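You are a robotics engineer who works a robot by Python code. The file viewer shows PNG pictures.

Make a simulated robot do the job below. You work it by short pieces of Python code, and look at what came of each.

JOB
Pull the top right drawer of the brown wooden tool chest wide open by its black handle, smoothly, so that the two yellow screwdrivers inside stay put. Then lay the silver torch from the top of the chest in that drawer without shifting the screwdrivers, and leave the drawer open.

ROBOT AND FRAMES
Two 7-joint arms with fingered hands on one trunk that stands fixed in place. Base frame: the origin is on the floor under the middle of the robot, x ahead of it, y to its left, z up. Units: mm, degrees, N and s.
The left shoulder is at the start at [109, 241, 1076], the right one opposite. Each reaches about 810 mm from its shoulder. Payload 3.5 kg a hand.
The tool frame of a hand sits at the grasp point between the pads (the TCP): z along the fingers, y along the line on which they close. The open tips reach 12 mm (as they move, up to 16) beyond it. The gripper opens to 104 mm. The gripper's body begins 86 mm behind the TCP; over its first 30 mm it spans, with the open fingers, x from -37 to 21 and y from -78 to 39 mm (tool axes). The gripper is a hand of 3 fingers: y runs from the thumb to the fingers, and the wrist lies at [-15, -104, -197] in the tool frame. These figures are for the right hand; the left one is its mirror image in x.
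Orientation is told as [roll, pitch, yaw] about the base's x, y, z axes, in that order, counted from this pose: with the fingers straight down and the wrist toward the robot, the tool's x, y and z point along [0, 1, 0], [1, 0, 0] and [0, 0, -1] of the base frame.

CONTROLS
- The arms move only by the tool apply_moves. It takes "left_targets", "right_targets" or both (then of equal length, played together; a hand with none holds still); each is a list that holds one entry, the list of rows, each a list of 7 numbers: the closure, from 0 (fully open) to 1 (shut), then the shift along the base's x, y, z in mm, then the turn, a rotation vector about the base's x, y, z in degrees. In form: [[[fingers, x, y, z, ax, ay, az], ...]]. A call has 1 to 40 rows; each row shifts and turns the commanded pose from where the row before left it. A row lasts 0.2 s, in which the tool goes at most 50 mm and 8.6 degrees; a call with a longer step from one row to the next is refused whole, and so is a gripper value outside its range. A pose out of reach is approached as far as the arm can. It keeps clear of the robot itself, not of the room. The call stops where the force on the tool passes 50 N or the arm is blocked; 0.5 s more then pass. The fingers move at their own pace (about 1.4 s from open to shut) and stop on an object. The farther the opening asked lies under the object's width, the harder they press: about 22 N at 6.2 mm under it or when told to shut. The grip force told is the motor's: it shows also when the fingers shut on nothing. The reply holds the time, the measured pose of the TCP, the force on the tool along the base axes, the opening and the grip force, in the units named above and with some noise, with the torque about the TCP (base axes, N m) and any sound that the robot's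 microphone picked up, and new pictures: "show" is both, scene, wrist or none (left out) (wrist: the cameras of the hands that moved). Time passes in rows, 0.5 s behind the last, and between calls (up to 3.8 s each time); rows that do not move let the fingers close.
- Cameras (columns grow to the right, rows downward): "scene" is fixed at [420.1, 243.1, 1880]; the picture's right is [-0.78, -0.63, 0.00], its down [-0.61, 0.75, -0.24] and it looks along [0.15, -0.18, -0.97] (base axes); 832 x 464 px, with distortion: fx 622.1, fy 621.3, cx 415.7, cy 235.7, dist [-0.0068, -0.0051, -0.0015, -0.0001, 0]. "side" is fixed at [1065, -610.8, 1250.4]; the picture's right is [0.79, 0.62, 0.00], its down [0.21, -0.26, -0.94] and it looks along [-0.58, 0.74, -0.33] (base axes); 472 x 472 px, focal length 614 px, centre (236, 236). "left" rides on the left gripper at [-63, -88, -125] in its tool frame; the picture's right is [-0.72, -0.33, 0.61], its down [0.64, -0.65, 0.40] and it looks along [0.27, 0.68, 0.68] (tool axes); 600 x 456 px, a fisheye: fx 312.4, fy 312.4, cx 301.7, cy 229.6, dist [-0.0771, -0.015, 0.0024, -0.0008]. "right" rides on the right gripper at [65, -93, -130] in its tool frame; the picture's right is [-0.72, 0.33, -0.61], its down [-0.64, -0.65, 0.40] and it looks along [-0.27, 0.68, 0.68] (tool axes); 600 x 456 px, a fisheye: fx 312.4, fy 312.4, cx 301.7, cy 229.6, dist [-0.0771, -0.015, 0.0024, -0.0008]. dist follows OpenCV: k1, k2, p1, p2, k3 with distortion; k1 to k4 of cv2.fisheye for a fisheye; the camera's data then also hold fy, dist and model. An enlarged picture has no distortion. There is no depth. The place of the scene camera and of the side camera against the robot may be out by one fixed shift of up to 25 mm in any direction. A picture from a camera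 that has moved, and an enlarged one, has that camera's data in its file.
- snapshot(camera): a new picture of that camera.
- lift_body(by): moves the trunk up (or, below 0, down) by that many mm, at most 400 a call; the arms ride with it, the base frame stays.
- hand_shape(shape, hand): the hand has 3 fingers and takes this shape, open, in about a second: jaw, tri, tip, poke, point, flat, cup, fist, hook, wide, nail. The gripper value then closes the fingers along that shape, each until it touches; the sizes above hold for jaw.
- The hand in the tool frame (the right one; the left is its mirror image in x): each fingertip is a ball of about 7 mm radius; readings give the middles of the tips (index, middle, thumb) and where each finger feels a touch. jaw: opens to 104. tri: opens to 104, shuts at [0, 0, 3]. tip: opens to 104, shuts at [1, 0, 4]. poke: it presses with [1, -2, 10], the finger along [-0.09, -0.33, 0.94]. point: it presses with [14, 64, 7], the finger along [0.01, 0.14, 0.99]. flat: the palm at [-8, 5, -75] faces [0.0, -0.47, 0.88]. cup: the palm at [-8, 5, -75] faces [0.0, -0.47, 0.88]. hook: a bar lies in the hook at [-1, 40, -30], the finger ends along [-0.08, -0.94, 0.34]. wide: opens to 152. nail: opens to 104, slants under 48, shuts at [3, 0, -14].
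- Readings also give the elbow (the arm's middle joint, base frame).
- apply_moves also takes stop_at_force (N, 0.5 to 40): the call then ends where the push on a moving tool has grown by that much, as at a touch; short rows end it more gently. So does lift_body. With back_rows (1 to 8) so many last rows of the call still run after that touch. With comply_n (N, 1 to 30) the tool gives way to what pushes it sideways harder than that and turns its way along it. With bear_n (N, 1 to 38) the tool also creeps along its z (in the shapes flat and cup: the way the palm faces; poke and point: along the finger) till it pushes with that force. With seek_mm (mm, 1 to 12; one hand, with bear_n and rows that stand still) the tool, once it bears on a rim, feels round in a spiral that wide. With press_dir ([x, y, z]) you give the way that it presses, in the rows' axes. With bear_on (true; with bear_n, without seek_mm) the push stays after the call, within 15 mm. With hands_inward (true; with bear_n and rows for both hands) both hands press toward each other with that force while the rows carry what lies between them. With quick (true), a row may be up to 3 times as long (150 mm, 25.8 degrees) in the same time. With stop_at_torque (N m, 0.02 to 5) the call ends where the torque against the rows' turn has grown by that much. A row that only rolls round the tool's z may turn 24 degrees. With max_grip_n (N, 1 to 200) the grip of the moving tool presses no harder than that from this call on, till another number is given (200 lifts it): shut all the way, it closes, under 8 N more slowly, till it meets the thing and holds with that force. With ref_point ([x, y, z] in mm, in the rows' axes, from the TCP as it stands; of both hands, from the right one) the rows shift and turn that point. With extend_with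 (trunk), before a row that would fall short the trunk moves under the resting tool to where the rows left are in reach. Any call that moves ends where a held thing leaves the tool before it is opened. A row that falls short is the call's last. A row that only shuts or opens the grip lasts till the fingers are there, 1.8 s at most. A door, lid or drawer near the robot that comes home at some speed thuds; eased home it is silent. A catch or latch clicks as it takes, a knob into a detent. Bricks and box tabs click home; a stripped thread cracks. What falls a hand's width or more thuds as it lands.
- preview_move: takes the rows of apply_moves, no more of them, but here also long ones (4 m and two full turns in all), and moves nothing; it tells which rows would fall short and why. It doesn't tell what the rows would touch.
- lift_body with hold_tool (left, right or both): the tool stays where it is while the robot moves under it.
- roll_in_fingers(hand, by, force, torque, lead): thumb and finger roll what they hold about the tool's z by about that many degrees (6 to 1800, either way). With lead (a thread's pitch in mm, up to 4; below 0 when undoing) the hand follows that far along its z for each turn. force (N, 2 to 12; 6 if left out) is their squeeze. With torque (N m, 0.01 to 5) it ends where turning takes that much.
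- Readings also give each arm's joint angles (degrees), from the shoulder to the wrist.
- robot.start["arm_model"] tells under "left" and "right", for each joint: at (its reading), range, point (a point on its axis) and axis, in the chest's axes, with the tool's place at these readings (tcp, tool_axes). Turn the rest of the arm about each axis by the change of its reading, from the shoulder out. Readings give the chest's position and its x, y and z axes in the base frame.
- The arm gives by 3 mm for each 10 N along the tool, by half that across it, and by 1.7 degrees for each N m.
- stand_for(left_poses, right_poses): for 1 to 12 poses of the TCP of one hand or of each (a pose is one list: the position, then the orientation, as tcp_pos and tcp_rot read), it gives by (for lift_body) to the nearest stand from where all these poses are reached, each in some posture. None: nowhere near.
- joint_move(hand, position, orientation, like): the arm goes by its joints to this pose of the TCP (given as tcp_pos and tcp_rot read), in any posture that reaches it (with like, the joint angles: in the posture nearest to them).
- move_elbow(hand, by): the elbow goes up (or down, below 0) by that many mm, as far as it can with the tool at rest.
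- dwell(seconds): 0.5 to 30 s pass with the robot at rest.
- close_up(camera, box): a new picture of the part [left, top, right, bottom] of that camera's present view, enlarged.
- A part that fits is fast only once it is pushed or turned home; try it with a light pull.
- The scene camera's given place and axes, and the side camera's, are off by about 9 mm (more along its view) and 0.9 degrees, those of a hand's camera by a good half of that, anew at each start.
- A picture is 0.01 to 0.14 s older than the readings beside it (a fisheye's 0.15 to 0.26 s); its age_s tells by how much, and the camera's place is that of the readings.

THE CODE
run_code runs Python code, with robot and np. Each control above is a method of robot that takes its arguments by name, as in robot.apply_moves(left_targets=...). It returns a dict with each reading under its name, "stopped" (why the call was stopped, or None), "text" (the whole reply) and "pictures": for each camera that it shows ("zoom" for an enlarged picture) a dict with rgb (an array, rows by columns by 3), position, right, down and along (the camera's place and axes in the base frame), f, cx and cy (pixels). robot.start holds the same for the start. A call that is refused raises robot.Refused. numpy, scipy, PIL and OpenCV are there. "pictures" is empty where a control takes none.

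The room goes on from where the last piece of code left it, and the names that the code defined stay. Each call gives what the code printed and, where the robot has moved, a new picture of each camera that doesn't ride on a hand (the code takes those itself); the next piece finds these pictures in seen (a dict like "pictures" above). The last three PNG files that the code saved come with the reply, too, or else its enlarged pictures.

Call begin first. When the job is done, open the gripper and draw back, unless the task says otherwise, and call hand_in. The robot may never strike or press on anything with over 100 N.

Request:
begin()

```text
The code runs in /workdir/runs/start0.
clock: 0.0
left_tcp_pos: [471.8, 294.9, 1085.1]
left_tcp_rot: [0.0, 0.0, -0.1]
left_force: [0.6, 0.0, -0.5]
left_wrist_torque: [0.02, -0.03, 0.03]
left_gripper_width: 103.7
left_finger_force: 0.0
left_shape: jaw
left_fingertips: [[-6.1, 58.3, 3.0], [11.6, 59.5, 4.4], [0.0, -59.2, 1.9]]
left_joint angles: [98.0, 57.3, -34.3, 120.4, 78.5, -115.2, 49.5]
left_elbow: [290.3, 484.7, 1079.3]
right_tcp_pos: [541.8, -133.4, 1107.6]
right_tcp_rot: [-0.1, -0.1, 0.0]
right_force: [-0.2, 0.2, 0.3]
right_wrist_torque: [0.01, -0.01, 0.01]
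right_gripper_width: 103.5
right_finger_force: 0.0
right_shape: jaw
right_fingertips: [[5.7, 57.2, 1.8], [-10.9, 59.0, 4.7], [0.5, -58.8, 2.5]]
right_joint angles: [125.9, 34.0, -72.5, 101.8, -101.0, 100.9, -115.1]
right_elbow: [355.4, -387.3, 1179.2]
trunk travel left (down, up): [-175.0, 579.0]
chest position: [90.3, -0.9, 1080.8]
chest axes: [[0.9685, 0.0002, -0.2489], [-0.0002, 1.0, 0.0], [0.2489, 0.0, 0.9685]]
at 0 s; pictures: scene, side
```

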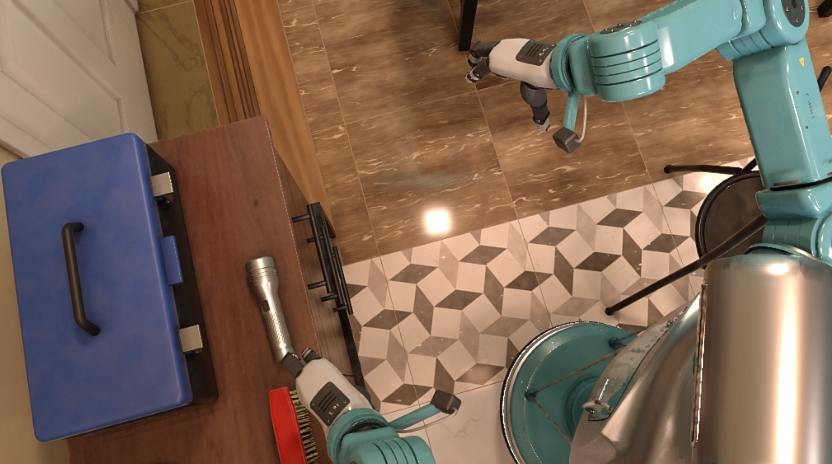

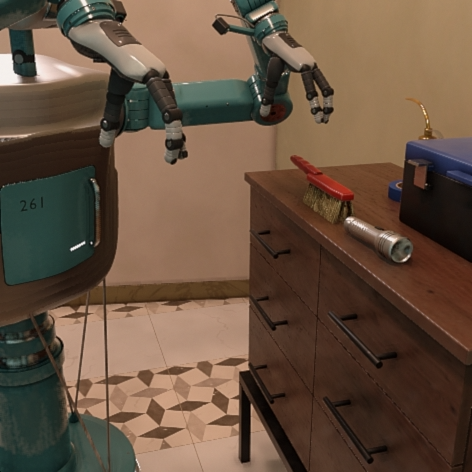

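```python
import numpy as np, cv2, json
from PIL import Image
print(robot.start.keys())
for k,v in robot.start['pictures'].items():
    print(k,{a:(b if a!='rgb' else b.shape) for a,b in v.items()})
print(robot.start['arm_model'])
def save(p,name,scale=1):
    im=Image.fromarray(np.asarray(p['rgb']).astype(np.uint8))
    if scale!=1: im=im.resize((int(im.width*scale),int(im.height*scale)),Image.LANCZOS)
    im.save(name)
L=robot.snapshot(camera='left'); R=robot.snapshot(camera='right')
print(L['text'])
save(L['pictures']['left'],'l.png',1.5); save(R['pictures']['right'],'r.png',1.5)
save(robot.start['pictures']['scene'],'s.png',2)
print({a:(b if a!='rgb' else b.shape) for a,b in L['pictures']['left'].items()})
```

```text
dict_keys(['stopped', 'text', 'clock', 'left_tcp_pos', 'left_tcp_rot', 'left_force', 'left_wrist_torque', 'left_gripper_width', 'left_finger_force', 'left_shape', 'left_fingertips', 'left_joint angles', 'left_elbow', 'right_tcp_pos', 'right_tcp_rot', 'right_force', 'right_wrist_torque', 'right_gripper_width', 'right_finger_force', 'right_shape', 'right_fingertips', 'right_joint angles', 'right_elbow', 'trunk travel left (down, up)', 'chest position', 'chest axes', 'pictures', 'arm_model'])
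scene {'position': array([ 420.1,  243.1, 1880. ]), 'right': array([-0.7756, -0.6312,  0.    ]), 'down': array([-0.6133,  0.7537, -0.2362]), 'along': array([ 0.1491, -0.1832, -0.9717]), 'f': 622.1, 'cx': 415.7, 'cy': 235.7, 'fy': 621.3, 'dist': array([-0.0068, -0.0051, -0.0015, -0.0001,  0.    ]), 'model': 'radial', 'age_s': 0.115, 'rgb': (464, 832, 3)}
right {'position': array([ 449.3,  -68.6, 1236.7]), 'right': array([ 0.3263, -0.7198,  0.6127]), 'down': array([-0.6541, -0.6399, -0.4034]), 'along': array([ 0.6824, -0.2692, -0.6796]), 'f': 312.4, 'cx': 301.7, 'cy': 229.6, 'fy': 312.4, 'dist': array([-0.0771, -0.015 ,  0.0024, -0.0008]), 'model': 'fisheye', 'age_s': 0.217, 'rgb': (456, 600, 3)}
left {'position': array([ 383.6,  231.9, 1209.7]), 'right': array([-0.325 , -0.7194, -0.6138]), 'down': array([-0.6533,  0.6401, -0.4043]), 'along': array([ 0.6838,  0.2697, -0.6781]), 'f': 312.4, 'cx': 301.7, 'cy': 229.6, 'fy': 312.4, 'dist': array([-0.0771, -0.015 ,  0.0024, -0.0008]), 'model': 'fisheye', 'age_s': 0.224, 'rgb': (456, 600, 3)}
side {'position': array([1065. , -610.8, 1250.4]), 'right': array([0.7852, 0.6192, 0.    ]), 'down': array([ 0.207 , -0.2625, -0.9425]), 'along': array([-0.5836,  0.7401, -0.3343]), 'f': 614.5, 'cx': 236.0, 'cy': 236.0, 'age_s': 0.049, 'rgb': (472, 472, 3)}
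{'left': {'at': [98.01, 57.3, -34.25, 120.41, 78.47, -115.17, 49.5], 'range': [[-66.0, 170.0], [-23.0, 147.0], [-147.0, 147.0], [2.0, 144.0], [-164.0, 164.0], [-115.0, 115.0], [-172.0, 172.0]], 'point': [[20.0, 173.5, 0.0], [20.0, 240.5, 0.0], [68.4, 316.7, 6.8], [191.5, 485.6, 48.1], [213.0, 440.7, 127.4], [219.5, 310.4, 264.6], [262.5, 310.4, 230.3]], 'axis': [[0.0, -1.0, 0.0], [-0.1393, 0.0, 0.9903], [-0.535, -0.8415, -0.0752], [0.7672, -0.4466, -0.4605], [-0.0345, 0.6882, -0.7247], [-0.4742, -0.6496, -0.5943], [-0.7816, -0.0001, 0.6238]], 'slides': [False, False, False, False, False, False, False], 'tcp': [369.8, 295.3, 99.5], 'tool_axes': [[-0.0003, 1.0, -0.0001], [0.9686, 0.0003, 0.2488], [0.2488, -0.0001, -0.9686]]}, 'right': {'at': [125.86, 33.95, -72.49, 101.84, -101.01, 100.95, -115.13], 'range': [[-66.0, 170.0], [-23.0, 147.0], [-147.0, 147.0], [2.0, 144.0], [-164.0, 164.0], [-115.0, 115.0], [-172.0, 172.0]], 'point': [[20.0, -173.5, 0.0], [20.0, -240.5, 0.0], [80.8, -291.1, 44.0], [230.1, -386.2, 162.5], [260.5, -318.1, 219.0], [281.7, -149.8, 303.2], [324.7, -149.9, 268.8]], 'axis': [[0.0, -1.0, 0.0], [0.5857, 0.0, -0.8105], [0.6723, -0.5585, 0.4859], [-0.6948, -0.2496, 0.6745], [0.1121, 0.8888, 0.4444], [-0.5647, 0.425, -0.7075], [0.7815, -0.0003, -0.6239]], 'slides': [False, False, False, False, False, False, False], 'tcp': [431.9, -134.8, 138.1], 'tool_axes': [[0.0004, 1.0, 0.0], [0.9686, -0.0004, 0.2486], [0.2486, -0.0001, -0.9686]]}}
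taken
{'position': array([ 383.6,  231.9, 1209.7]), 'right': array([-0.325 , -0.7194, -0.6138]), 'down': array([-0.6533,  0.6401, -0.4043]), 'along': array([ 0.6838,  0.2697, -0.6781]), 'f': 312.4, 'cx': 301.7, 'cy': 229.6, 'fy': 312.4, 'dist': array([-0.0771, -0.015 ,  0.0024, -0.0008]), 'model': 'fisheye', 'age_s': 0.224, 'rgb': (456, 600, 3)}
at 0 s; pictures: l.png, r.png, s.png
```

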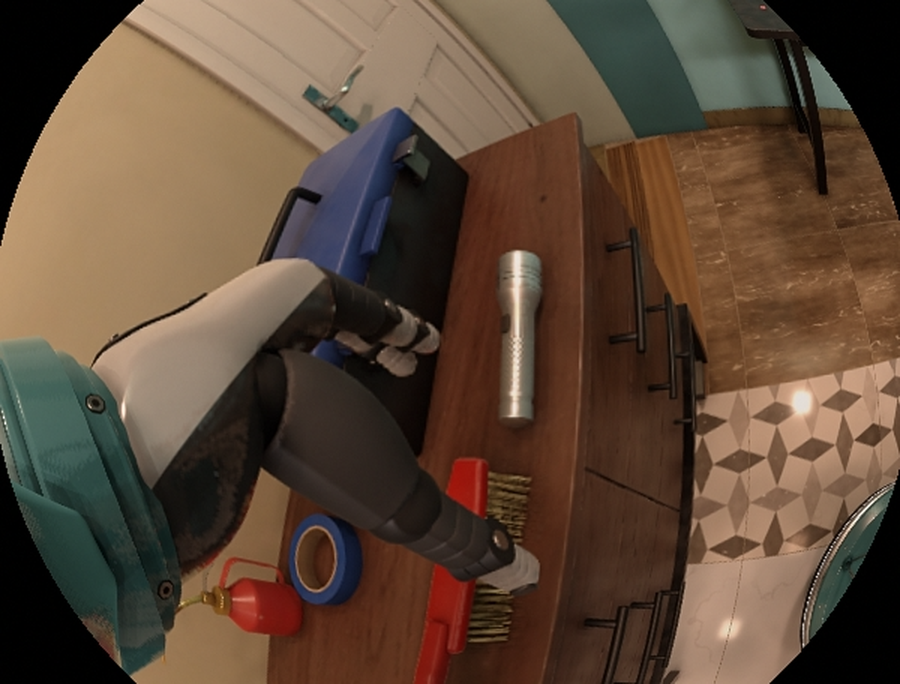

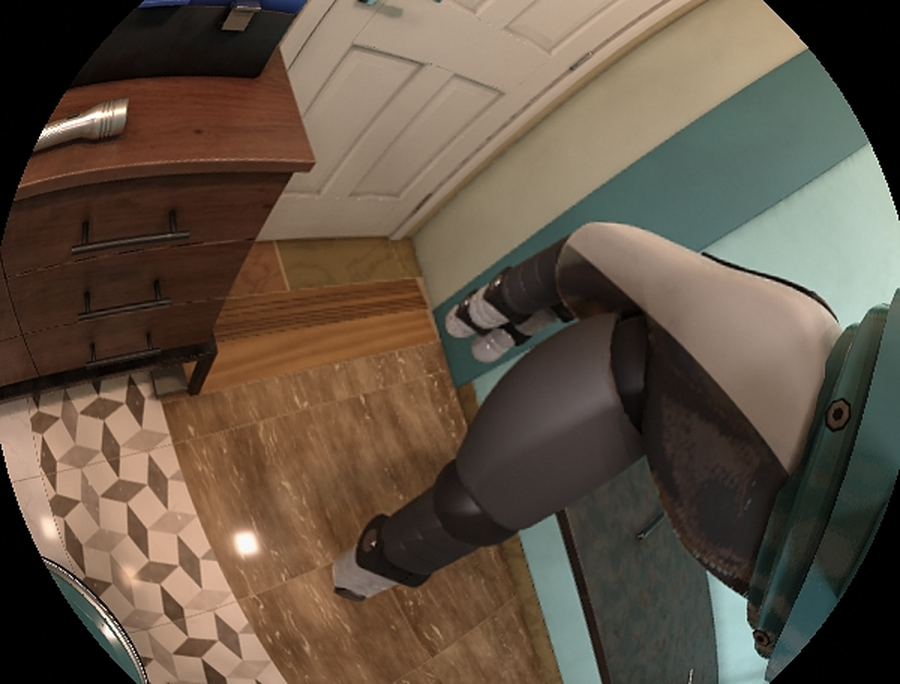

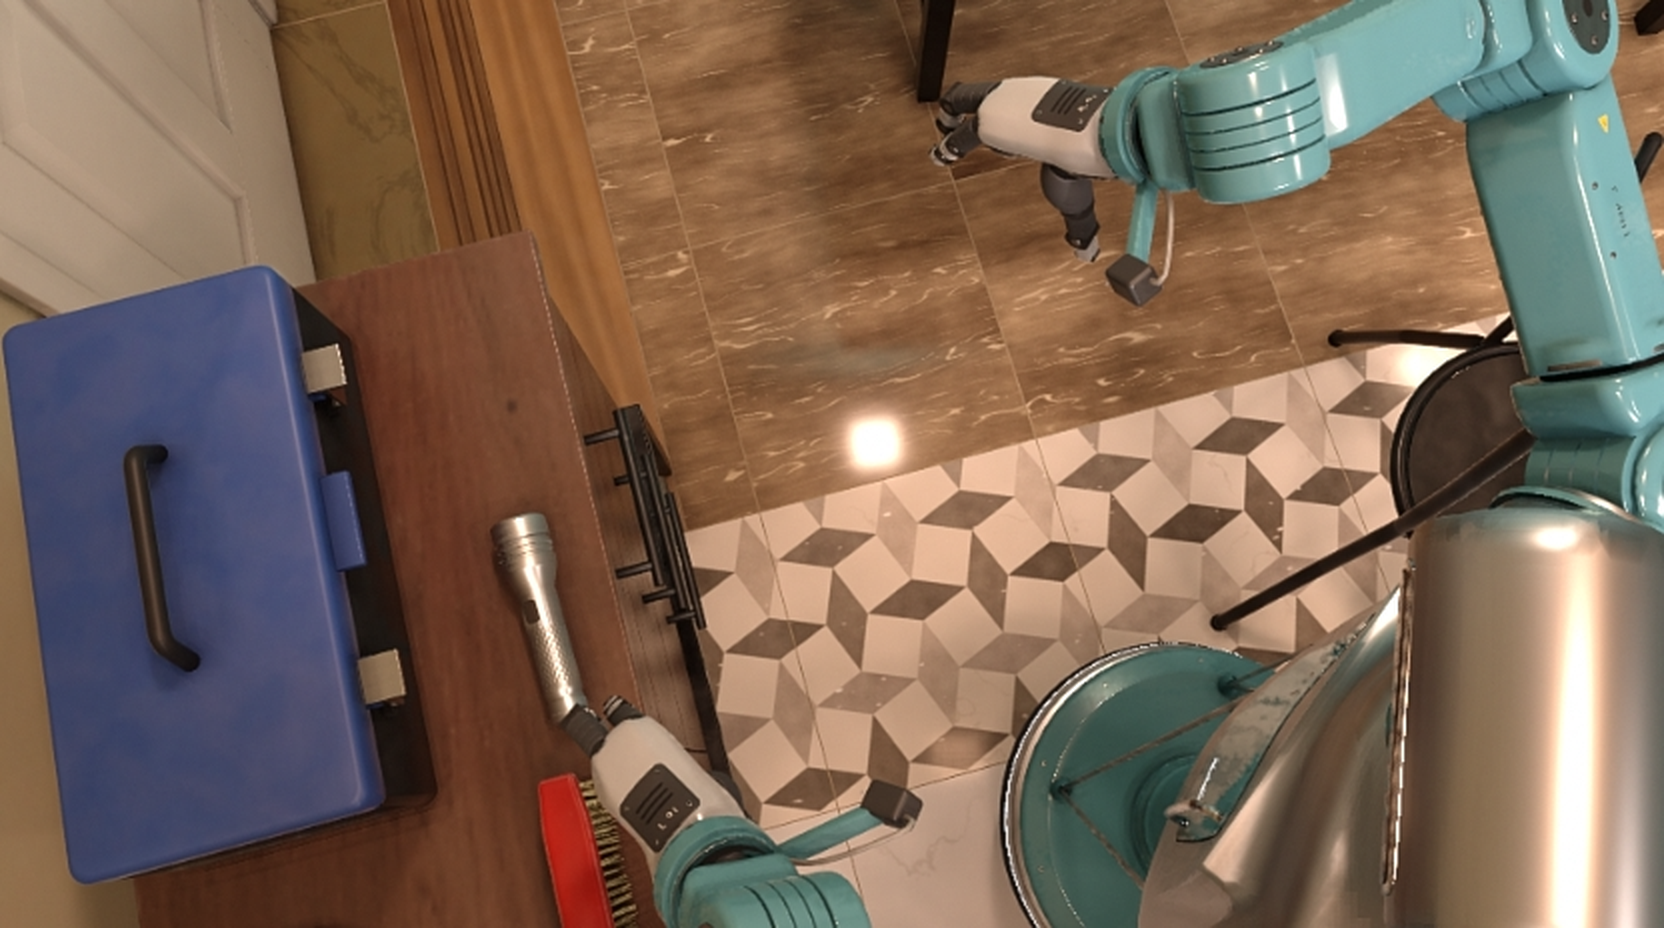

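```python
from scipy.spatial.transform import Rotation as Rot
def ray(p,u,v):
    f=p['f']; fy=p.get('fy',f)
    K=np.array([[f,0,p['cx']],[0,fy,p['cy']],[0,0,1.]])
    pt=np.array([[[u,v]]],float)
    if p.get('model')=='fisheye':
        xd=(u-p['cx'])/f; yd=(v-p['cy'])/fy; td=np.hypot(xd,yd); k=p['dist']; t=td
        for _ in range(30):
            g=t*(1+k[0]*t**2+k[1]*t**4+k[2]*t**6+k[3]*t**8)-td
            dg=1+3*k[0]*t**2+5*k[1]*t**4+7*k[2]*t**6+9*k[3]*t**8
            t-=g/dg
        d=np.array([np.sin(t)*xd/max(td,1e-9),np.sin(t)*yd/max(td,1e-9),np.cos(t)])
    elif p.get('model')=='radial':
        x,y=cv2.undistortPoints(pt,K,np.array(p['dist']))[0,0]; d=np.array([x,y,1])
    else:
        d=np.array([(u-p['cx'])/f,(v-p['cy'])/fy,1])
    w=d[0]*np.array(p['right'])+d[1]*np.array(p['down'])+d[2]*np.array(p['along'])
    return np.array(p['position'],float), w/np.linalg.norm(w)
def proj(p,X):
    X=np.array(X,float)-p['position']
    c=np.array([X@p['right'],X@p['down'],X@p['along']])
    f=p['f']; fy=p.get('fy',f)
    if p.get('model')=='fisheye':
        r=np.hypot(c[0],c[1]); t=np.arctan2(r,c[2]); k=p['dist']
        td=t*(1+k[0]*t**2+k[1]*t**4+k[2]*t**6+k[3]*t**8)
        return np.array([p['cx']+f*td*c[0]/r,p['cy']+fy*td*c[1]/r])
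    x,y=c[0]/c[2],c[1]/c[2]
    if p.get('model')=='radial':
        k1,k2,p1,p2,k3=p['dist']; r2=x*x+y*y; s=1+k1*r2+k2*r2**2+k3*r2**3
        x,y=x*s+2*p1*x*y+p2*(r2+2*x*x), y*s+p1*(r2+2*y*y)+2*p2*x*y
    return np.array([p['cx']+f*x,p['cy']+fy*y])
def tri(*obs):
    A=np.zeros((3,3)); b=np.zeros(3); rs=[]
    for p,u,v in obs:
        o,d=ray(p,u,v); M=np.eye(3)-np.outer(d,d); A+=M; b+=M@o; rs.append((o,d))
    X=np.linalg.solve(A,b)
    return X.round(1),[round(float(np.linalg.norm(np.cross(X-o,d))),1) for o,d in rs]
def onz(p,u,v,z):
    o,d=ray(p,u,v); return (o+d*(z-o[2])/d[2]).round(1)
def zoom(cam,box,name=None):
    z=robot.close_up(camera=cam,box=box)['pictures']['zoom']
    if name: save(z,name)
    print(name,z['rgb'].shape,{a:b for a,b in z.items() if a!='rgb'})
    return z
S0=robot.start['pictures']['scene'];D0=robot.start['pictures']['side'];L0=L['pictures']['left'];R0=R['pictures']['right']
zs=zoom('scene',[220,100,400,380],'a.png')
zd=zoom('side',[290,190,472,400],'b.png')
zl=zoom('left',[300,60,480,300],'c.png')
```

```text
a.png (461, 832, 3) {'position': array([ 420.1,  243.1, 1880. ]), 'right': array([-0.7756, -0.6312,  0.    ]), 'down': array([-0.6133,  0.7537, -0.2362]), 'along': array([ 0.1491, -0.1832, -0.9717]), 'f': 1021.4, 'cx': 589.7, 'cy': 222.9, 'age_s': 0.115}
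b.png (472, 472, 3) {'position': array([1065. , -610.8, 1250.4]), 'right': array([0.7852, 0.6192, 0.    ]), 'down': array([ 0.207 , -0.2625, -0.9425]), 'along': array([-0.5836,  0.7401, -0.3343]), 'f': 1381.1, 'cx': -58.4, 'cy': 103.4, 'age_s': 0.049}
c.png (600, 600, 3) {'position': array([ 383.6,  231.9, 1209.7]), 'right': array([-0.325 , -0.7194, -0.6138]), 'down': array([-0.6533,  0.6401, -0.4043]), 'along': array([ 0.6838,  0.2697, -0.6781]), 'f': 578.2, 'cx': 68.4, 'cy': 443.5, 'age_s': 0.224}
at 0 s; pictures: a.png, b.png, c.png
```

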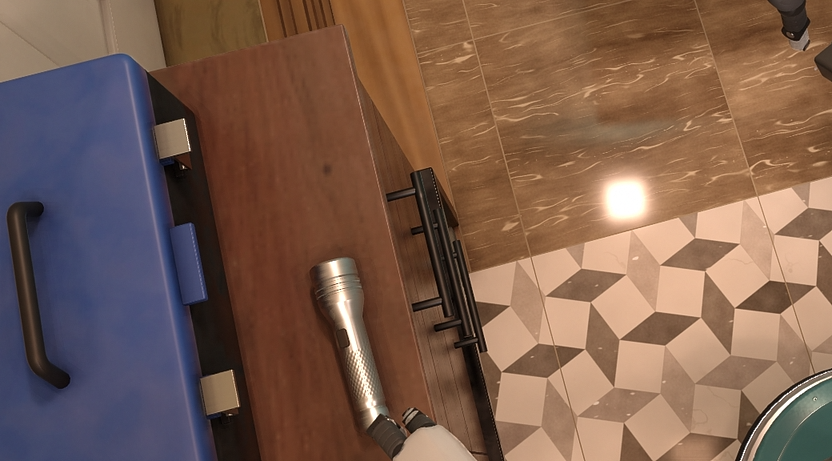

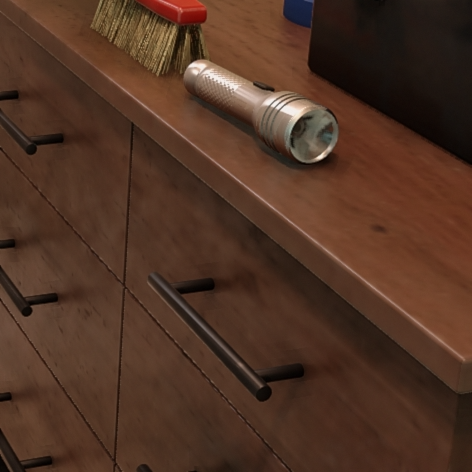

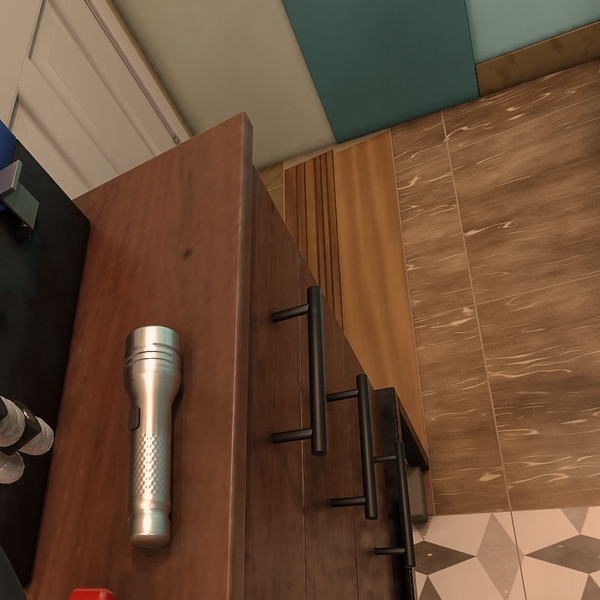

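```python
zr=zoom('right',[0,40,240,280],'a.png')
# handle ends (right = far from robot), top corner
print('handle R end',tri((zd,263,393),(zl,313,289),(R0,188/1.5,236/1.5)), tri((zd,263,393),(zl,313,289),(zs,417,173)))
print('handle L end',tri((zd,155,279),(zl,319,451),(R0,72/1.5,250/1.5)), tri((zd,155,279),(zl,319,451),(zs,449,318)))
print('post R base',tri((zd,299,370),(zl,274,317),(R0,172/1.5,213/1.5)))
print('post L base',tri((zd,210,285),(zl,274,438),(R0,86/1.5,226/1.5)))
print('corner',tri((zd,466,361),(zl,244,113),(zs,342,25),(R0,314/1.5,161/1.5)))
print('knot',tri((zd,379,229),(zl,187,253),(zs,327,169),(R0,199/1.5,131/1.5)))
print('torch head',tri((zd,314,136),(zl,154,338),(zs,333,265)))
print('torch tail',tri((zd,197,76),(zl,149,536)))
```

```text
a.png (600, 600, 3) {'position': array([ 449.3,  -68.6, 1236.7]), 'right': array([ 0.3263, -0.7198,  0.6127]), 'down': array([-0.6541, -0.6399, -0.4034]), 'along': array([ 0.6824, -0.2692, -0.6796]), 'f': 242.7, 'cx': 520.3, 'cy': 520.3, 'age_s': 0.217}
handle R end (array([751.7, 120.9, 780.1]), [2.3, 6.4, 5.8]) (array([760.7, 118.1, 784.4]), [9.2, 9.3, 13.3])
handle L end (array([618.7, 214.1, 783.9]), [1.7, 4.8, 3.4]) (array([627.1, 213.5, 786.2]), [8.7, 5.5, 11.7])
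post R base (array([757.5, 161.1, 780.6]), [1.9, 4.9, 4.6])
post L base (array([654.4, 231.9, 781.9]), [1.7, 5.3, 5.1])
corner (array([895. ,  58.9, 879.1]), [8.8, 8.5, 16.9, 6.1])
knot (array([798.3, 183.4, 883. ]), [8.4, 7.4, 16.8, 5.8])
torch head (array([722. , 249.9, 908.8]), [7.3, 8.3, 12.9])
torch tail (array([580.1, 331.9, 904.6]), [0.2, 0.2])
at 0 s; pictures: a.png
```

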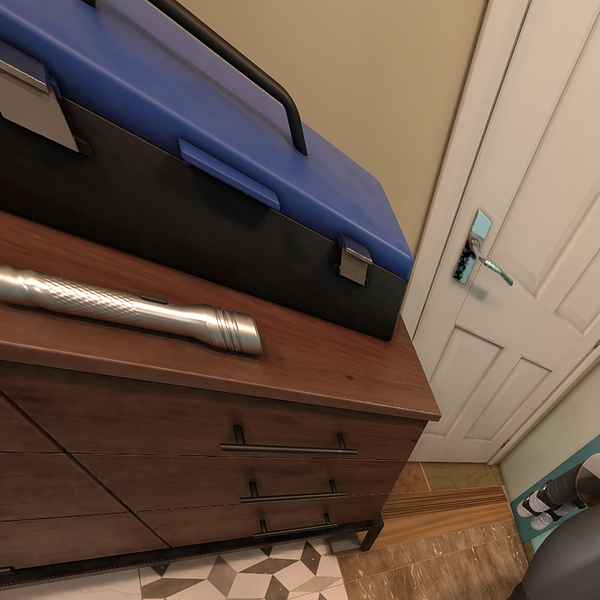

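```python
RZ=np.array([[0,1,0],[1,0,0],[0,0,-1.]]).T
def Rm(rpy): return Rot.from_euler('xyz',rpy,degrees=True).as_matrix()@RZ
def rpy(R): return Rot.from_matrix(R@RZ.T).as_euler('xyz',degrees=True)
H=np.array([685,167,782.]); n=np.array([np.cos(np.radians(55)),np.sin(np.radians(55)),0]); tb=np.array([n[1],-n[0],0])
st=robot.start
for a in (0,15,25,35,45):
    poses=[list(H-n*d)+[0,-(90-a),55] for d in (-10,100,200,300,380)]
    poses=[[float(x) for x in p] for p in poses]
    r=robot.stand_for(right_poses=poses); print(a,r['text'])
    R1=Rm([0,-(90-a),55]); rv=Rot.from_matrix(R1@Rm(st['right_tcp_rot']).T).as_rotvec(degrees=True)
    rows=[[0.5]+list(H-n*120-np.array(st['right_tcp_pos']))+list(rv),[0.5]+list(n*130)+[0,0,0]]+[[0.5]+list(-n*50)+[0,0,0]]*8
    rows=[[float(x) for x in r_] for r_ in rows]
    print(robot.preview_move(right_targets=[rows])['text'])
for nm,(u,v) in dict(a=(117,240),b=(110,275),c=(100,205)).items():
    print(nm,ray(D0,u,v))
print(onz(S0,572,440,780),onz(S0,600,365,780))
```

```text
0 by: None
right hand would fall short: row 1, 2, 3, 4 (row 1: joint 5 at its end (1 is at the shoulder); short by 227.0 mm and 59.0 degrees; another posture of the arm reaches the last pose; with extend_with the robot looks for a place from which the rows are in reach)
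right fingertips at the last pose, as now bent (base frame): [[459.0, -148.0, 840.0], [473.0, -157.0, 841.0], [463.0, -153.0, 723.0]]
15 by: -100.0
right hand would fall short: row 2, 3 (row 2: the arm is stretched; short by 59.0 mm and 0.0 degrees; another posture of the arm reaches the last pose; with extend_with the robot looks for a place from which the rows are in reach)
right fingertips at the last pose, as now bent (base frame): [[467.0, -136.0, 837.0], [482.0, -145.0, 838.0], [454.0, -165.0, 724.0]]
25 by: -100.0
right hand would fall short: row 2 (row 2: the arm is stretched; short by 23.0 mm and 0.0 degrees; another posture of the arm reaches the last pose; with extend_with the robot looks for a place from which the rows are in reach)
right fingertips at the last pose, as now bent (base frame): [[472.0, -128.0, 833.0], [487.0, -137.0, 833.0], [448.0, -173.0, 727.0]]
35 by: -100.0
every row is in reach
right fingertips at the last pose, as now bent (base frame): [[477.0, -121.0, 827.0], [492.0, -130.0, 828.0], [443.0, -181.0, 732.0]]
45 by: -100.0
every row is in reach
right fingertips at the last pose, as now bent (base frame): [[482.0, -115.0, 820.0], [496.0, -124.0, 820.0], [439.0, -187.0, 739.0]]
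a (array([1065. , -610.8, 1250.4]), array([-0.72087301,  0.60716433, -0.33420589]))
b (array([1065. , -610.8, 1250.4]), array([-0.71514728,  0.58317114, -0.38532558]))
c (array([1065. , -610.8, 1250.4]), array([-0.74874481,  0.60099001, -0.27962872]))
[159.6 145.1 780. ] [194.9  13.3 780. ]
at 0 s; pictures: scene, side
```

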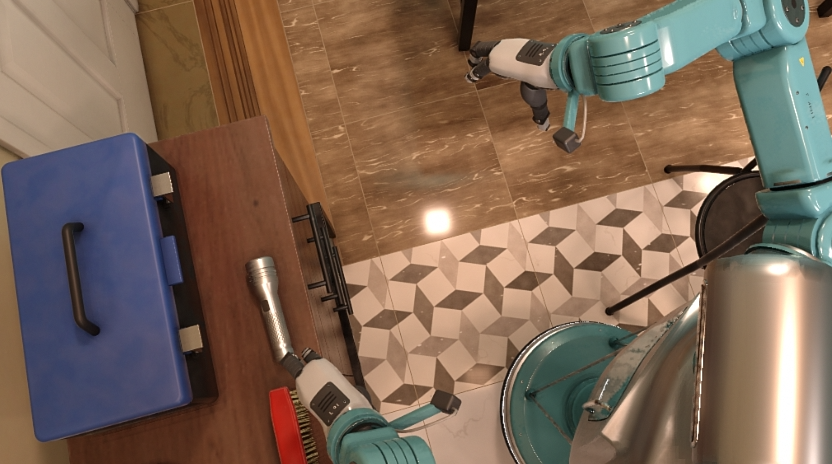

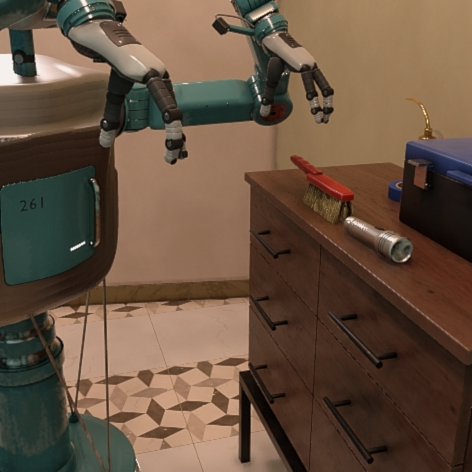

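```python
state=dict(robot.start)
def upd(r,show=True):
    global state
    for k,v in r.items():
        if k not in('pictures',): state[k]=v
    if show: print(r['text'])
    return r
def pose(h): return np.array(state[h+'_tcp_pos'],float),Rm(state[h+'_tcp_rot'])
def plan(h,pos=None,R=None,g=0,step=25,astep=5,nmin=3,d=None,ease=True):
    p0,R0_=pose(h)
    dp=np.array(d,float) if d is not None else (np.zeros(3) if pos is None else np.array(pos,float)-p0)
    rv=np.zeros(3) if R is None else Rot.from_matrix(R@R0_.T).as_rotvec(degrees=True)
    k=1.5 if ease else 1
    N=int(max(nmin,np.ceil(k*np.linalg.norm(dp)/step),np.ceil(k*np.linalg.norm(rv)/astep)))
    N=min(N,40)
    t=np.linspace(0,1,N+1); s=3*t**2-2*t**3 if ease else t
    return [[float(g)]+[float(x) for x in dp*w]+[float(x) for x in rv*w] for w in np.diff(s)]
def brief(r,h):
    print('stopped:',r['stopped'],'| t',r['clock'],'| pos',r[h+'_tcp_pos'],'rot',r[h+'_tcp_rot'],'F',r[h+'_force'],'T',r[h+'_wrist_torque'],'w',r[h+'_gripper_width'],'gf',r[h+'_finger_force'],'\n  q',r[h+'_joint angles'],'elbow',r[h+'_elbow'])
    known=set(robot.start.keys())
    for k,v in r.items():
        if k not in known: print('  ',k,v)
def go(h,rows,full=False,**kw):
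    r=robot.apply_moves(**{h+'_targets':[rows]},**kw); upd(r,full)
    if not full: brief(r,h)
    return r
def snap(cam,name=None,scale=1.5):
    p=robot.snapshot(camera=cam)['pictures'][cam]
    if name: save(p,name,scale)
    return p
r=upd(robot.lift_body(by=-80,hold_tool='both'))
Rg=Rm([0,-65,55])
rows=plan('right',H-n*130+[0,0,20],Rg,g=0.4,step=30,astep=6)
print(len(rows),robot.preview_move(right_targets=[rows])['text'])
```

```text
clock: 1.9
left_tcp_pos: [473.7, 295.3, 1084.6]
left_tcp_rot: [0.0, 0.0, -0.1]
left_force: [0.1, -1.1, -0.6]
left_wrist_torque: [-0.02, 0.02, 0.0]
left_gripper_width: 103.7
left_finger_force: 0.0
left_shape: jaw
left_fingertips: [[-6.1, 58.3, 3.0], [11.6, 59.5, 4.4], [0.0, -59.2, 1.9]]
left_joint angles: [132.8, 59.5, -53.5, 112.3, 92.4, -115.0, 51.1]
left_elbow: [295.3, 488.9, 1076.6]
right_tcp_pos: [542.1, -133.0, 1107.3]
right_tcp_rot: [-0.1, -0.1, 0.0]
right_force: [1.4, 0.0, 0.7]
right_wrist_torque: [0.03, -0.02, 0.0]
right_gripper_width: 103.5
right_finger_force: 0.1
right_shape: jaw
right_fingertips: [[5.7, 57.2, 1.8], [-10.9, 59.0, 4.7], [0.5, -58.8, 2.5]]
right_joint angles: [140.1, 30.2, -67.4, 94.4, -94.8, 109.5, -117.8]
right_elbow: [372.4, -370.2, 1141.0]
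trunk travel left (down, up): [-95.0, 659.0]
chest position: [123.3, -0.3, 1002.1]
chest axes: [[0.9392, 0.0, -0.3435], [0.0, 1.0, 0.0], [0.3435, 0.0, 0.9392]]
21 every row is in reach
right fingertips at the last pose, as now bent (base frame): [[622.0, 85.0, 853.0], [636.0, 76.0, 854.0], [597.0, 40.0, 748.0]]
at 2 s; pictures: scene, side
```

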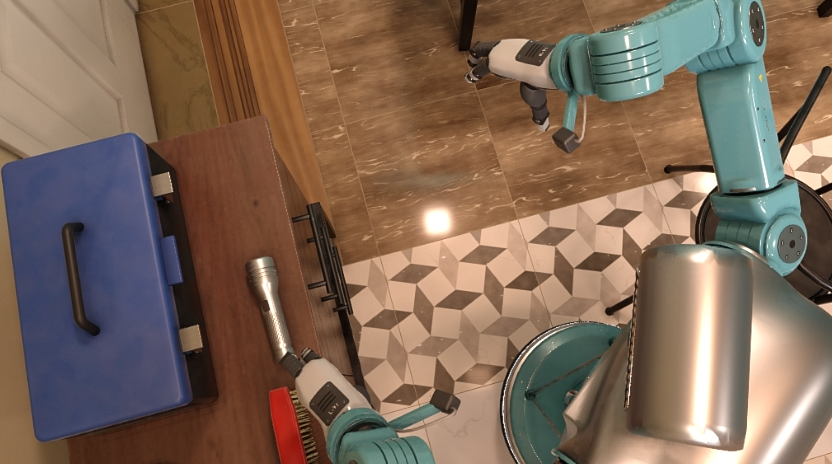

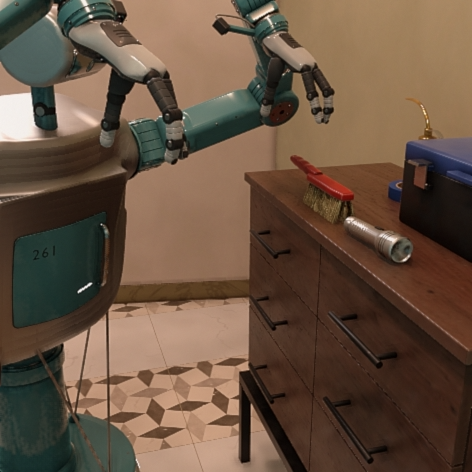

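```python
r=go('right',rows)
R1=snap('right','r.png'); L1=snap('left','l.png')
print(R1['position'],R1['along'])
```

```text
stopped: None | t 6.6 | pos [611.2, 58.9, 802.0] rot [0.1, -64.6, 54.8] F [0.2, -0.1, -0.6] T [0.02, 0.04, 0.0] w 63.3 gf 0.1 
  q [54.3, 24.8, -54.6, 99.1, -165.0, -2.7, -152.8] elbow [314.5, -345.1, 771.0]
   right joints allow a turn about the tool's z of [40.0, -60.0]
[467.  -32.6 772.9] [0.7395 0.5882 0.3275]
at 7 s; pictures: scene, side, r.png, l.png
```

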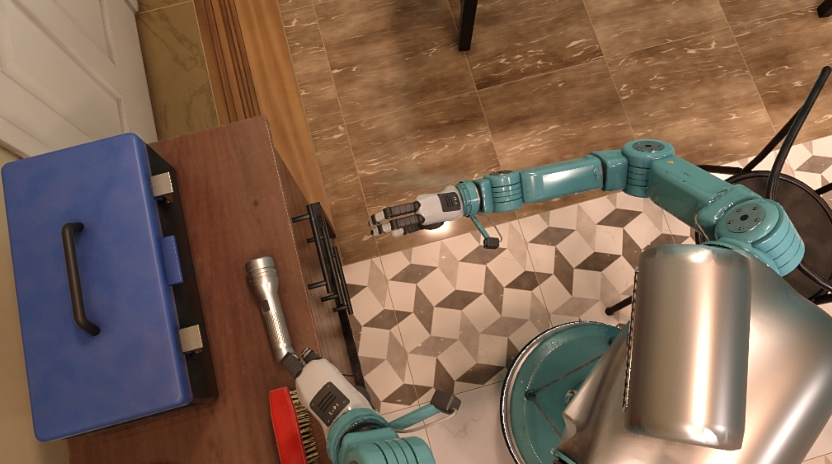

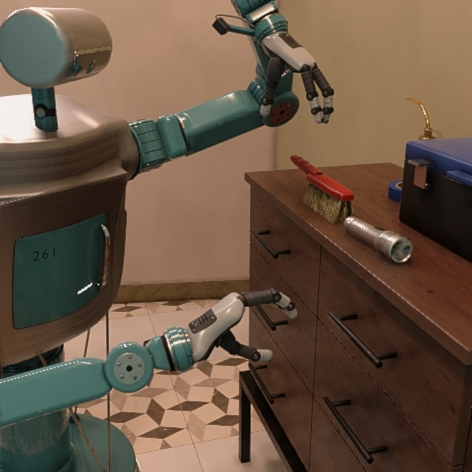

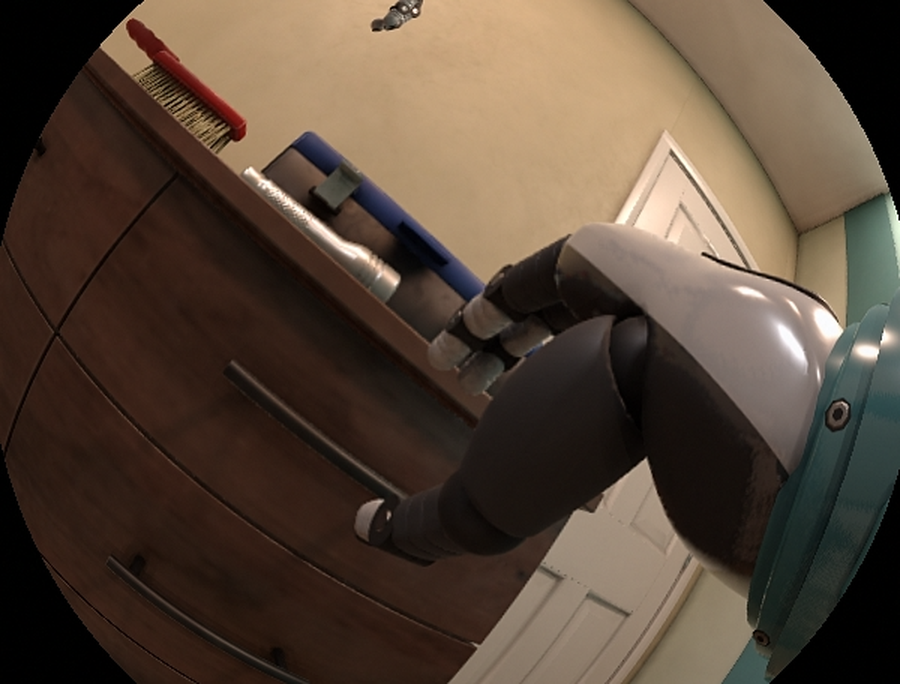

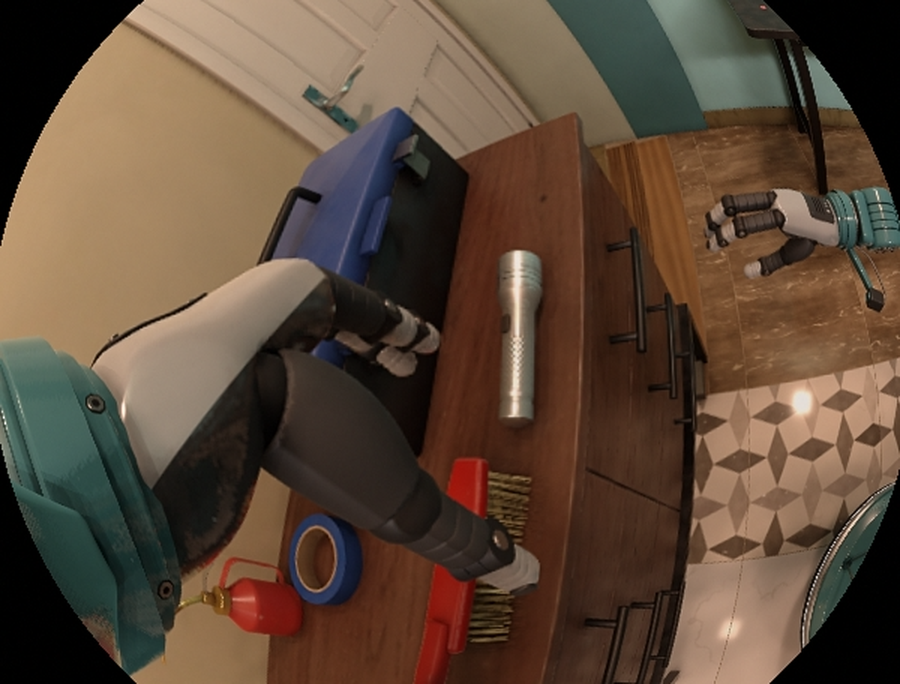

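```python
r=upd(robot.move_elbow(hand='right',by=130),False); brief(r,'right')
def tips(h):
    p,R_=pose(h); return [p+R_@np.array(t) for t in state[h+'_fingertips']]
def mark(p,pts,name,scale=1.5):
    im=cv2.resize(np.asarray(p['rgb']).astype(np.uint8),None,fx=scale,fy=scale,interpolation=cv2.INTER_CUBIC)
    for X in pts:
        u=(proj(p,X)+0.5)*scale-0.5
        cv2.drawMarker(im,(int(round(u[0])),int(round(u[1]))),(0,255,0),cv2.MARKER_CROSS,9,1)
    Image.fromarray(im).save(name)
T=tips('right'); print(np.round(T,1))
HL=np.array([618.7,214.1,783.9]);HR=np.array([751.7,120.9,780.1])
zd1=zoom('side',[230,260,410,440]); mark(zd1,T+[HL,HR],'a.png',2)
zl1=zoom('left',[390,90,540,240]); mark(zl1,T+[HL,HR],'b.png',1.5)
zr1=zoom('right',[130,180,350,400]); mark(zr1,T+[HL,HR],'c.png',1.5)
```

```text
stopped: None | t 7.1 | pos [611.1, 59.2, 802.2] rot [-0.3, -65.1, 55.1] F [0.6, 0.0, 1.0] T [-0.02, 0.01, -0.01] w 63.3 gf 0.0 
  q [54.1, 24.7, -54.4, 98.9, -165.0, -3.3, -153.2] elbow [314.0, -344.4, 767.1]
   right hand out of reach, approached as far as the arm can row 1
[[617.5  78.8 834.9]
 [631.5  69.8 835.7]
 [603.2  47.7 765.8]]
None (472, 472, 3) {'position': array([1065. , -610.8, 1250.4]), 'right': array([0.7852, 0.6192, 0.    ]), 'down': array([ 0.207 , -0.2625, -0.9425]), 'along': array([-0.5836,  0.7401, -0.3343]), 'f': 1611.3, 'cx': 15.7, 'cy': -62.9, 'age_s': 0.098}
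None (600, 600, 3) {'position': array([ 383.7,  232.1, 1209.5]), 'right': array([-0.325 , -0.7194, -0.6138]), 'down': array([-0.6533,  0.6401, -0.4042]), 'along': array([ 0.6837,  0.2697, -0.6781]), 'f': 630.3, 'cx': -184.4, 'cy': 515.0, 'age_s': 0.239}
None (600, 600, 3) {'position': array([467.6, -30.9, 771.4]), 'right': array([ 0.3509, -0.7539,  0.5554]), 'down': array([ 0.5789, -0.2916, -0.7614]), 'along': array([0.736 , 0.5888, 0.3341]), 'f': 635.2, 'cx': 485.5, 'cy': 117.9, 'age_s': 0.233}
at 7 s; pictures: scene, side, a.png, b.png, c.png
```

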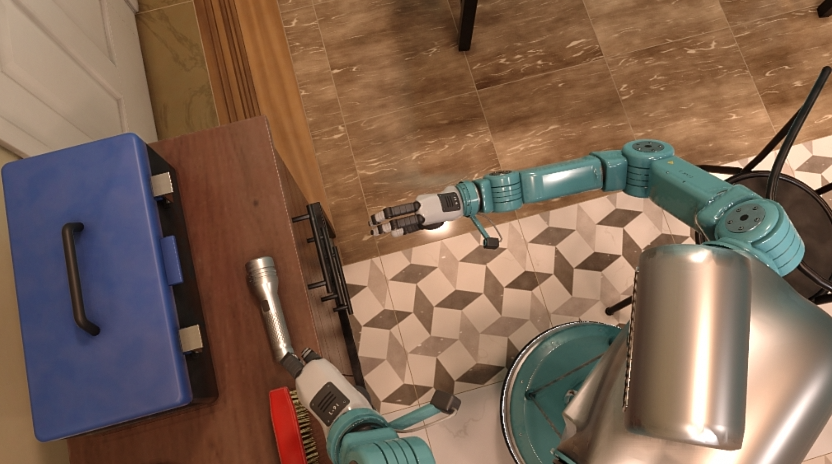

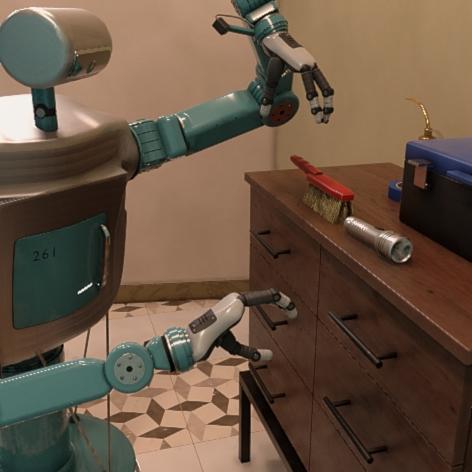

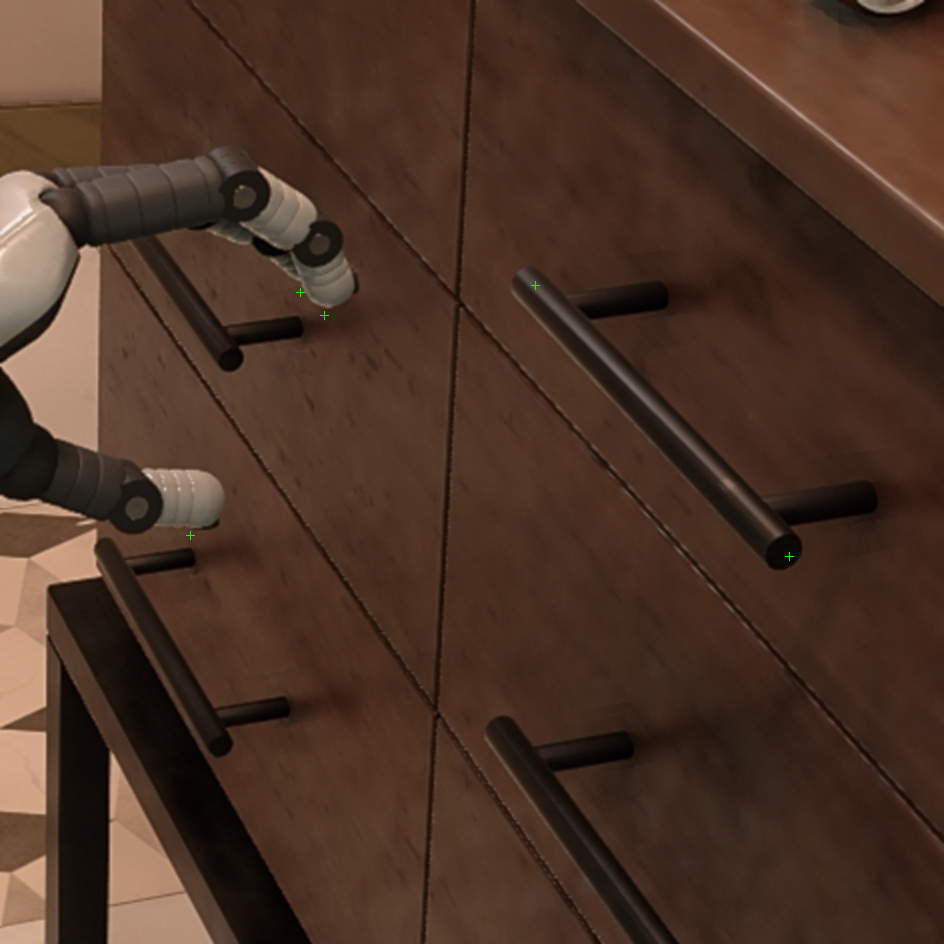

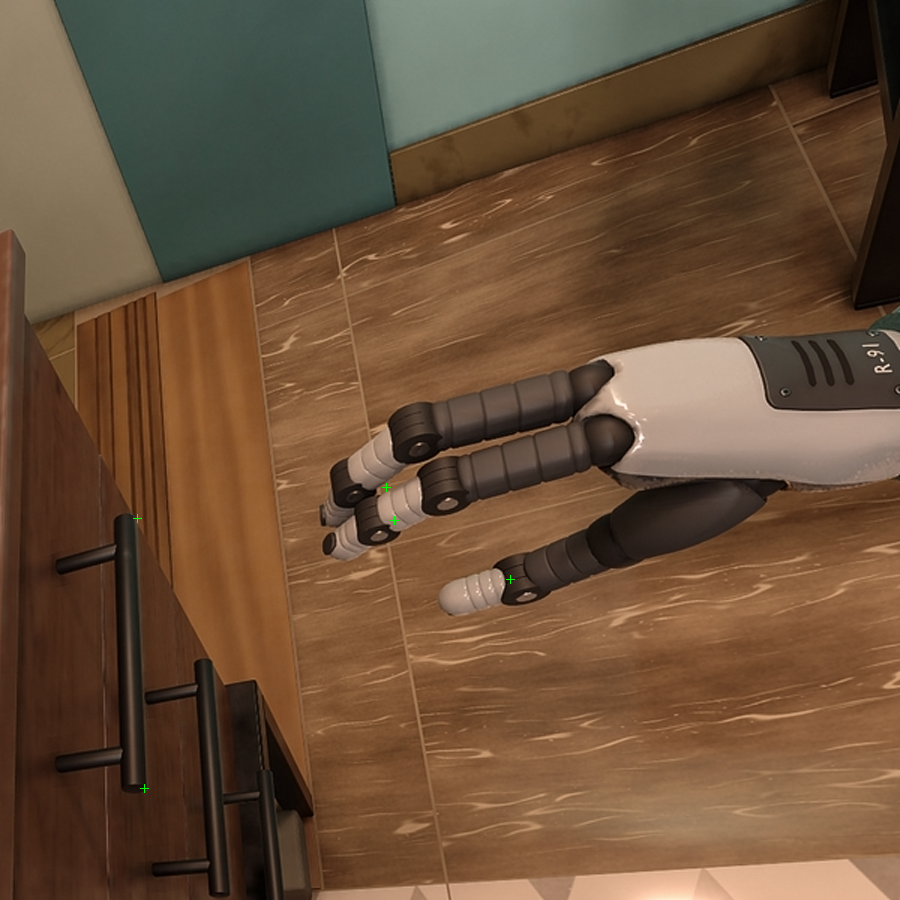

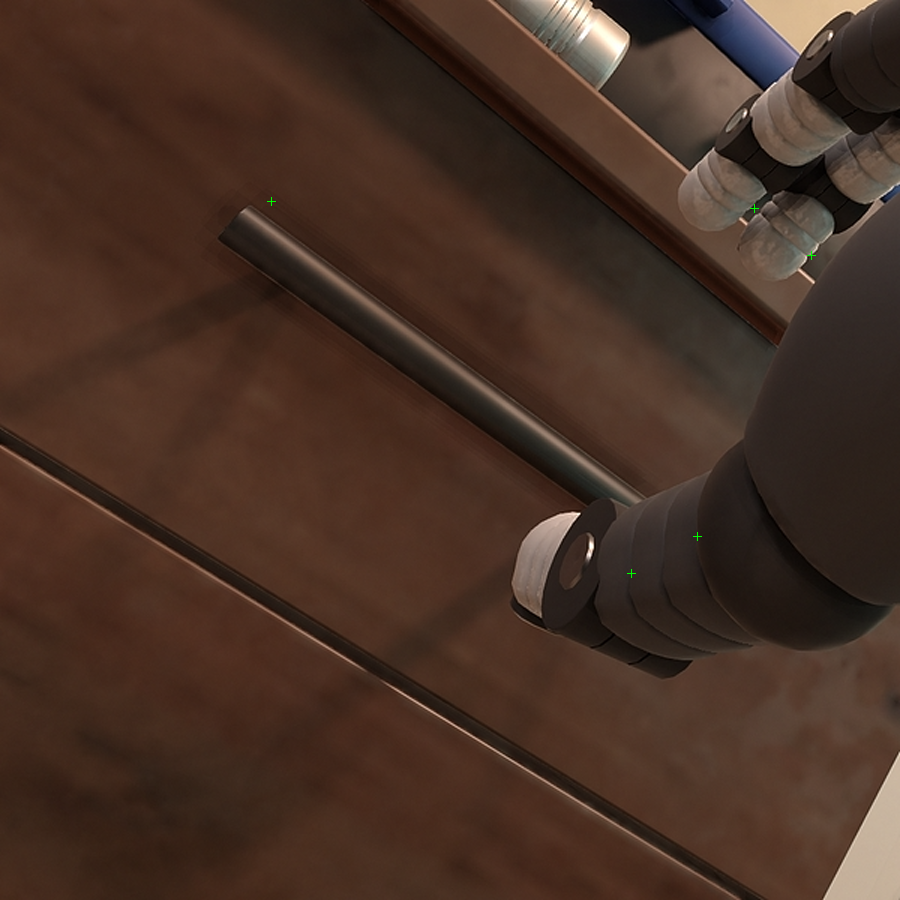

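```python
from scipy.optimize import least_squares
AM=robot.start['arm_model']
def fk(h,q,st=None):
    st=st or state
    m=AM[h]; Rr=np.eye(3); t=np.zeros(3); pts=[]
    for i in range(7):
        a=np.array(m['axis'][i]); a/=np.linalg.norm(a); p=np.array(m['point'][i])
        pts.append(Rr@p+t)
        Ri=Rot.from_rotvec(a*np.radians(q[i]-m['at'][i])).as_matrix()
        t=Rr@(p-Ri@p)+t; Rr=Rr@Ri
    C=np.array(st['chest axes']).T; c=np.array(st['chest position'])
    return C@(Rr@np.array(m['tcp'])+t)+c, C@Rr@np.array(m['tool_axes']).T, [C@p+c for p in pts]
p,R_,pts=fk('right',state['right_joint angles']); print(p,rpy(R_),np.round(pts))
def ik(h,pos,R_,q0,ez=None,w=0.02):
    rg=np.array(AM[h]['range'])
    def f(q):
        p,Rr,pts=fk(h,q)
        e=list(p-pos)+list(3*Rot.from_matrix(Rr@R_.T).as_rotvec(degrees=True))+list(w*(q-q0))
        if ez is not None: e.append(0.2*(pts[3][2]-ez))
        return e
    s=least_squares(f,np.clip(q0,rg[:,0]+1,rg[:,1]-1),bounds=(rg[:,0],rg[:,1]))
    p,Rr,pts=fk(h,s.x); return s.x.round(0),round(float(np.linalg.norm(p-pos)),1),pts[3].round(0)
for a in (20,30,40):
  for ez in (800,880):
    print('tilt',a,'ez',ez); q=np.array([70,40,-60,90,-110,30,-180.])
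    q=np.array([70,40,-60,90,-110,30,-150.])
    for d in (-10,130,250,350):
        q,e,el=ik('right',H-n*d,Rm([0,-(90-a),55]),q,ez); print('  ',d,q,e,el)
```

```text
[612.13575105  58.90909104 803.05321562] [ -0.10928116 -65.06540212  55.16368859] [[ 144. -173.  995.]
 [ 144. -240.  995.]
 [ 190. -278.  927.]
 [ 316. -345.  769.]
 [ 386. -283.  762.]
 [ 497. -132.  792.]
 [ 528.  -88.  803.]]
tilt 20 ez 800
   -10 [  67.   -3.  -60.   53. -162.  -24. -159.] 0.0 [ 374. -201.  801.]
   130 [  55.   25.  -60.   92. -146.  -16. -172.] 0.9 [ 319. -344.  770.]
   250 [  42.   45.  -54.  112. -144.  -20. -172.] 0.4 [ 245. -437.  787.]
   350 [  16.   55.  -31.  120. -164.  -28. -153.] 0.2 [ 156. -480.  809.]
tilt 20 ez 880
   -10 [  79.   -0.  -86.   49. -125.  -34. -172.] 2.8 [ 404. -210.  842.]
   130 [  60.   27.  -66.   90. -141.  -20. -172.] 3.2 [ 334. -353.  787.]
   250 [  48.   47.  -60.  110. -141.  -23. -172.] 2.8 [ 259. -446.  804.]
   350 [  32.   65.  -53.  120. -141.  -34. -172.] 1.3 [ 193. -503.  852.]
tilt 30 ez 800
   -10 [  70.    1.  -63.   62. -164.   -8. -152.] 0.4 [ 384. -220.  811.]
   130 [  57.   26.  -58.   99. -164.    0. -152.] 0.6 [ 324. -351.  777.]
   250 [  43.   47.  -51.  118. -142.   -4. -172.] 0.1 [ 248. -445.  797.]
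   350 [  18.   61.  -31.  127. -164.  -15. -149.] 1.0 [ 163. -496.  833.]
tilt 30 ez 880
   -10 [  79.    3.  -77.   60. -130.  -14. -172.] 2.3 [ 405. -229.  841.]
   130 [  62.   29.  -64.   97. -139.   -4. -172.] 3.1 [ 339. -362.  797.]
   250 [  50.   50.  -58.  116. -138.   -8. -172.] 2.7 [ 262. -455.  816.]
   350 [  32.   68.  -48.  127. -137.  -20. -172.] 0.6 [ 190. -512.  869.]
tilt 40 ez 800
   -10 [  74.    2.  -65.   67. -140.    7. -172.] 1.3 [ 396. -227.  827.]
   130 [  63.   28.  -61.  103. -155.   14. -155.] 0.0 [ 343. -359.  800.]
   250 [  46.   47.  -48.  123. -138.   12. -172.] 0.1 [ 257. -445.  802.]
   350 [  25.   65.  -35.  134. -136.    0. -172.] 3.1 [ 179. -508.  857.]
tilt 40 ez 880
   -10 [  81.    4.  -75.   66. -164.    3. -138.] 1.0 [ 412. -235.  853.]
   130 [  71.   30.  -70.  102. -164.   12. -139.] 2.0 [ 361. -370.  828.]
   250 [  57.   52.  -61.  122. -164.    8. -140.] 1.6 [ 279. -461.  838.]
   350 [  33.   70.  -43.  132. -138.   -4. -167.] 0.1 [ 192. -516.  879.]
at 7 s; pictures: none, as the robot has not moved
```

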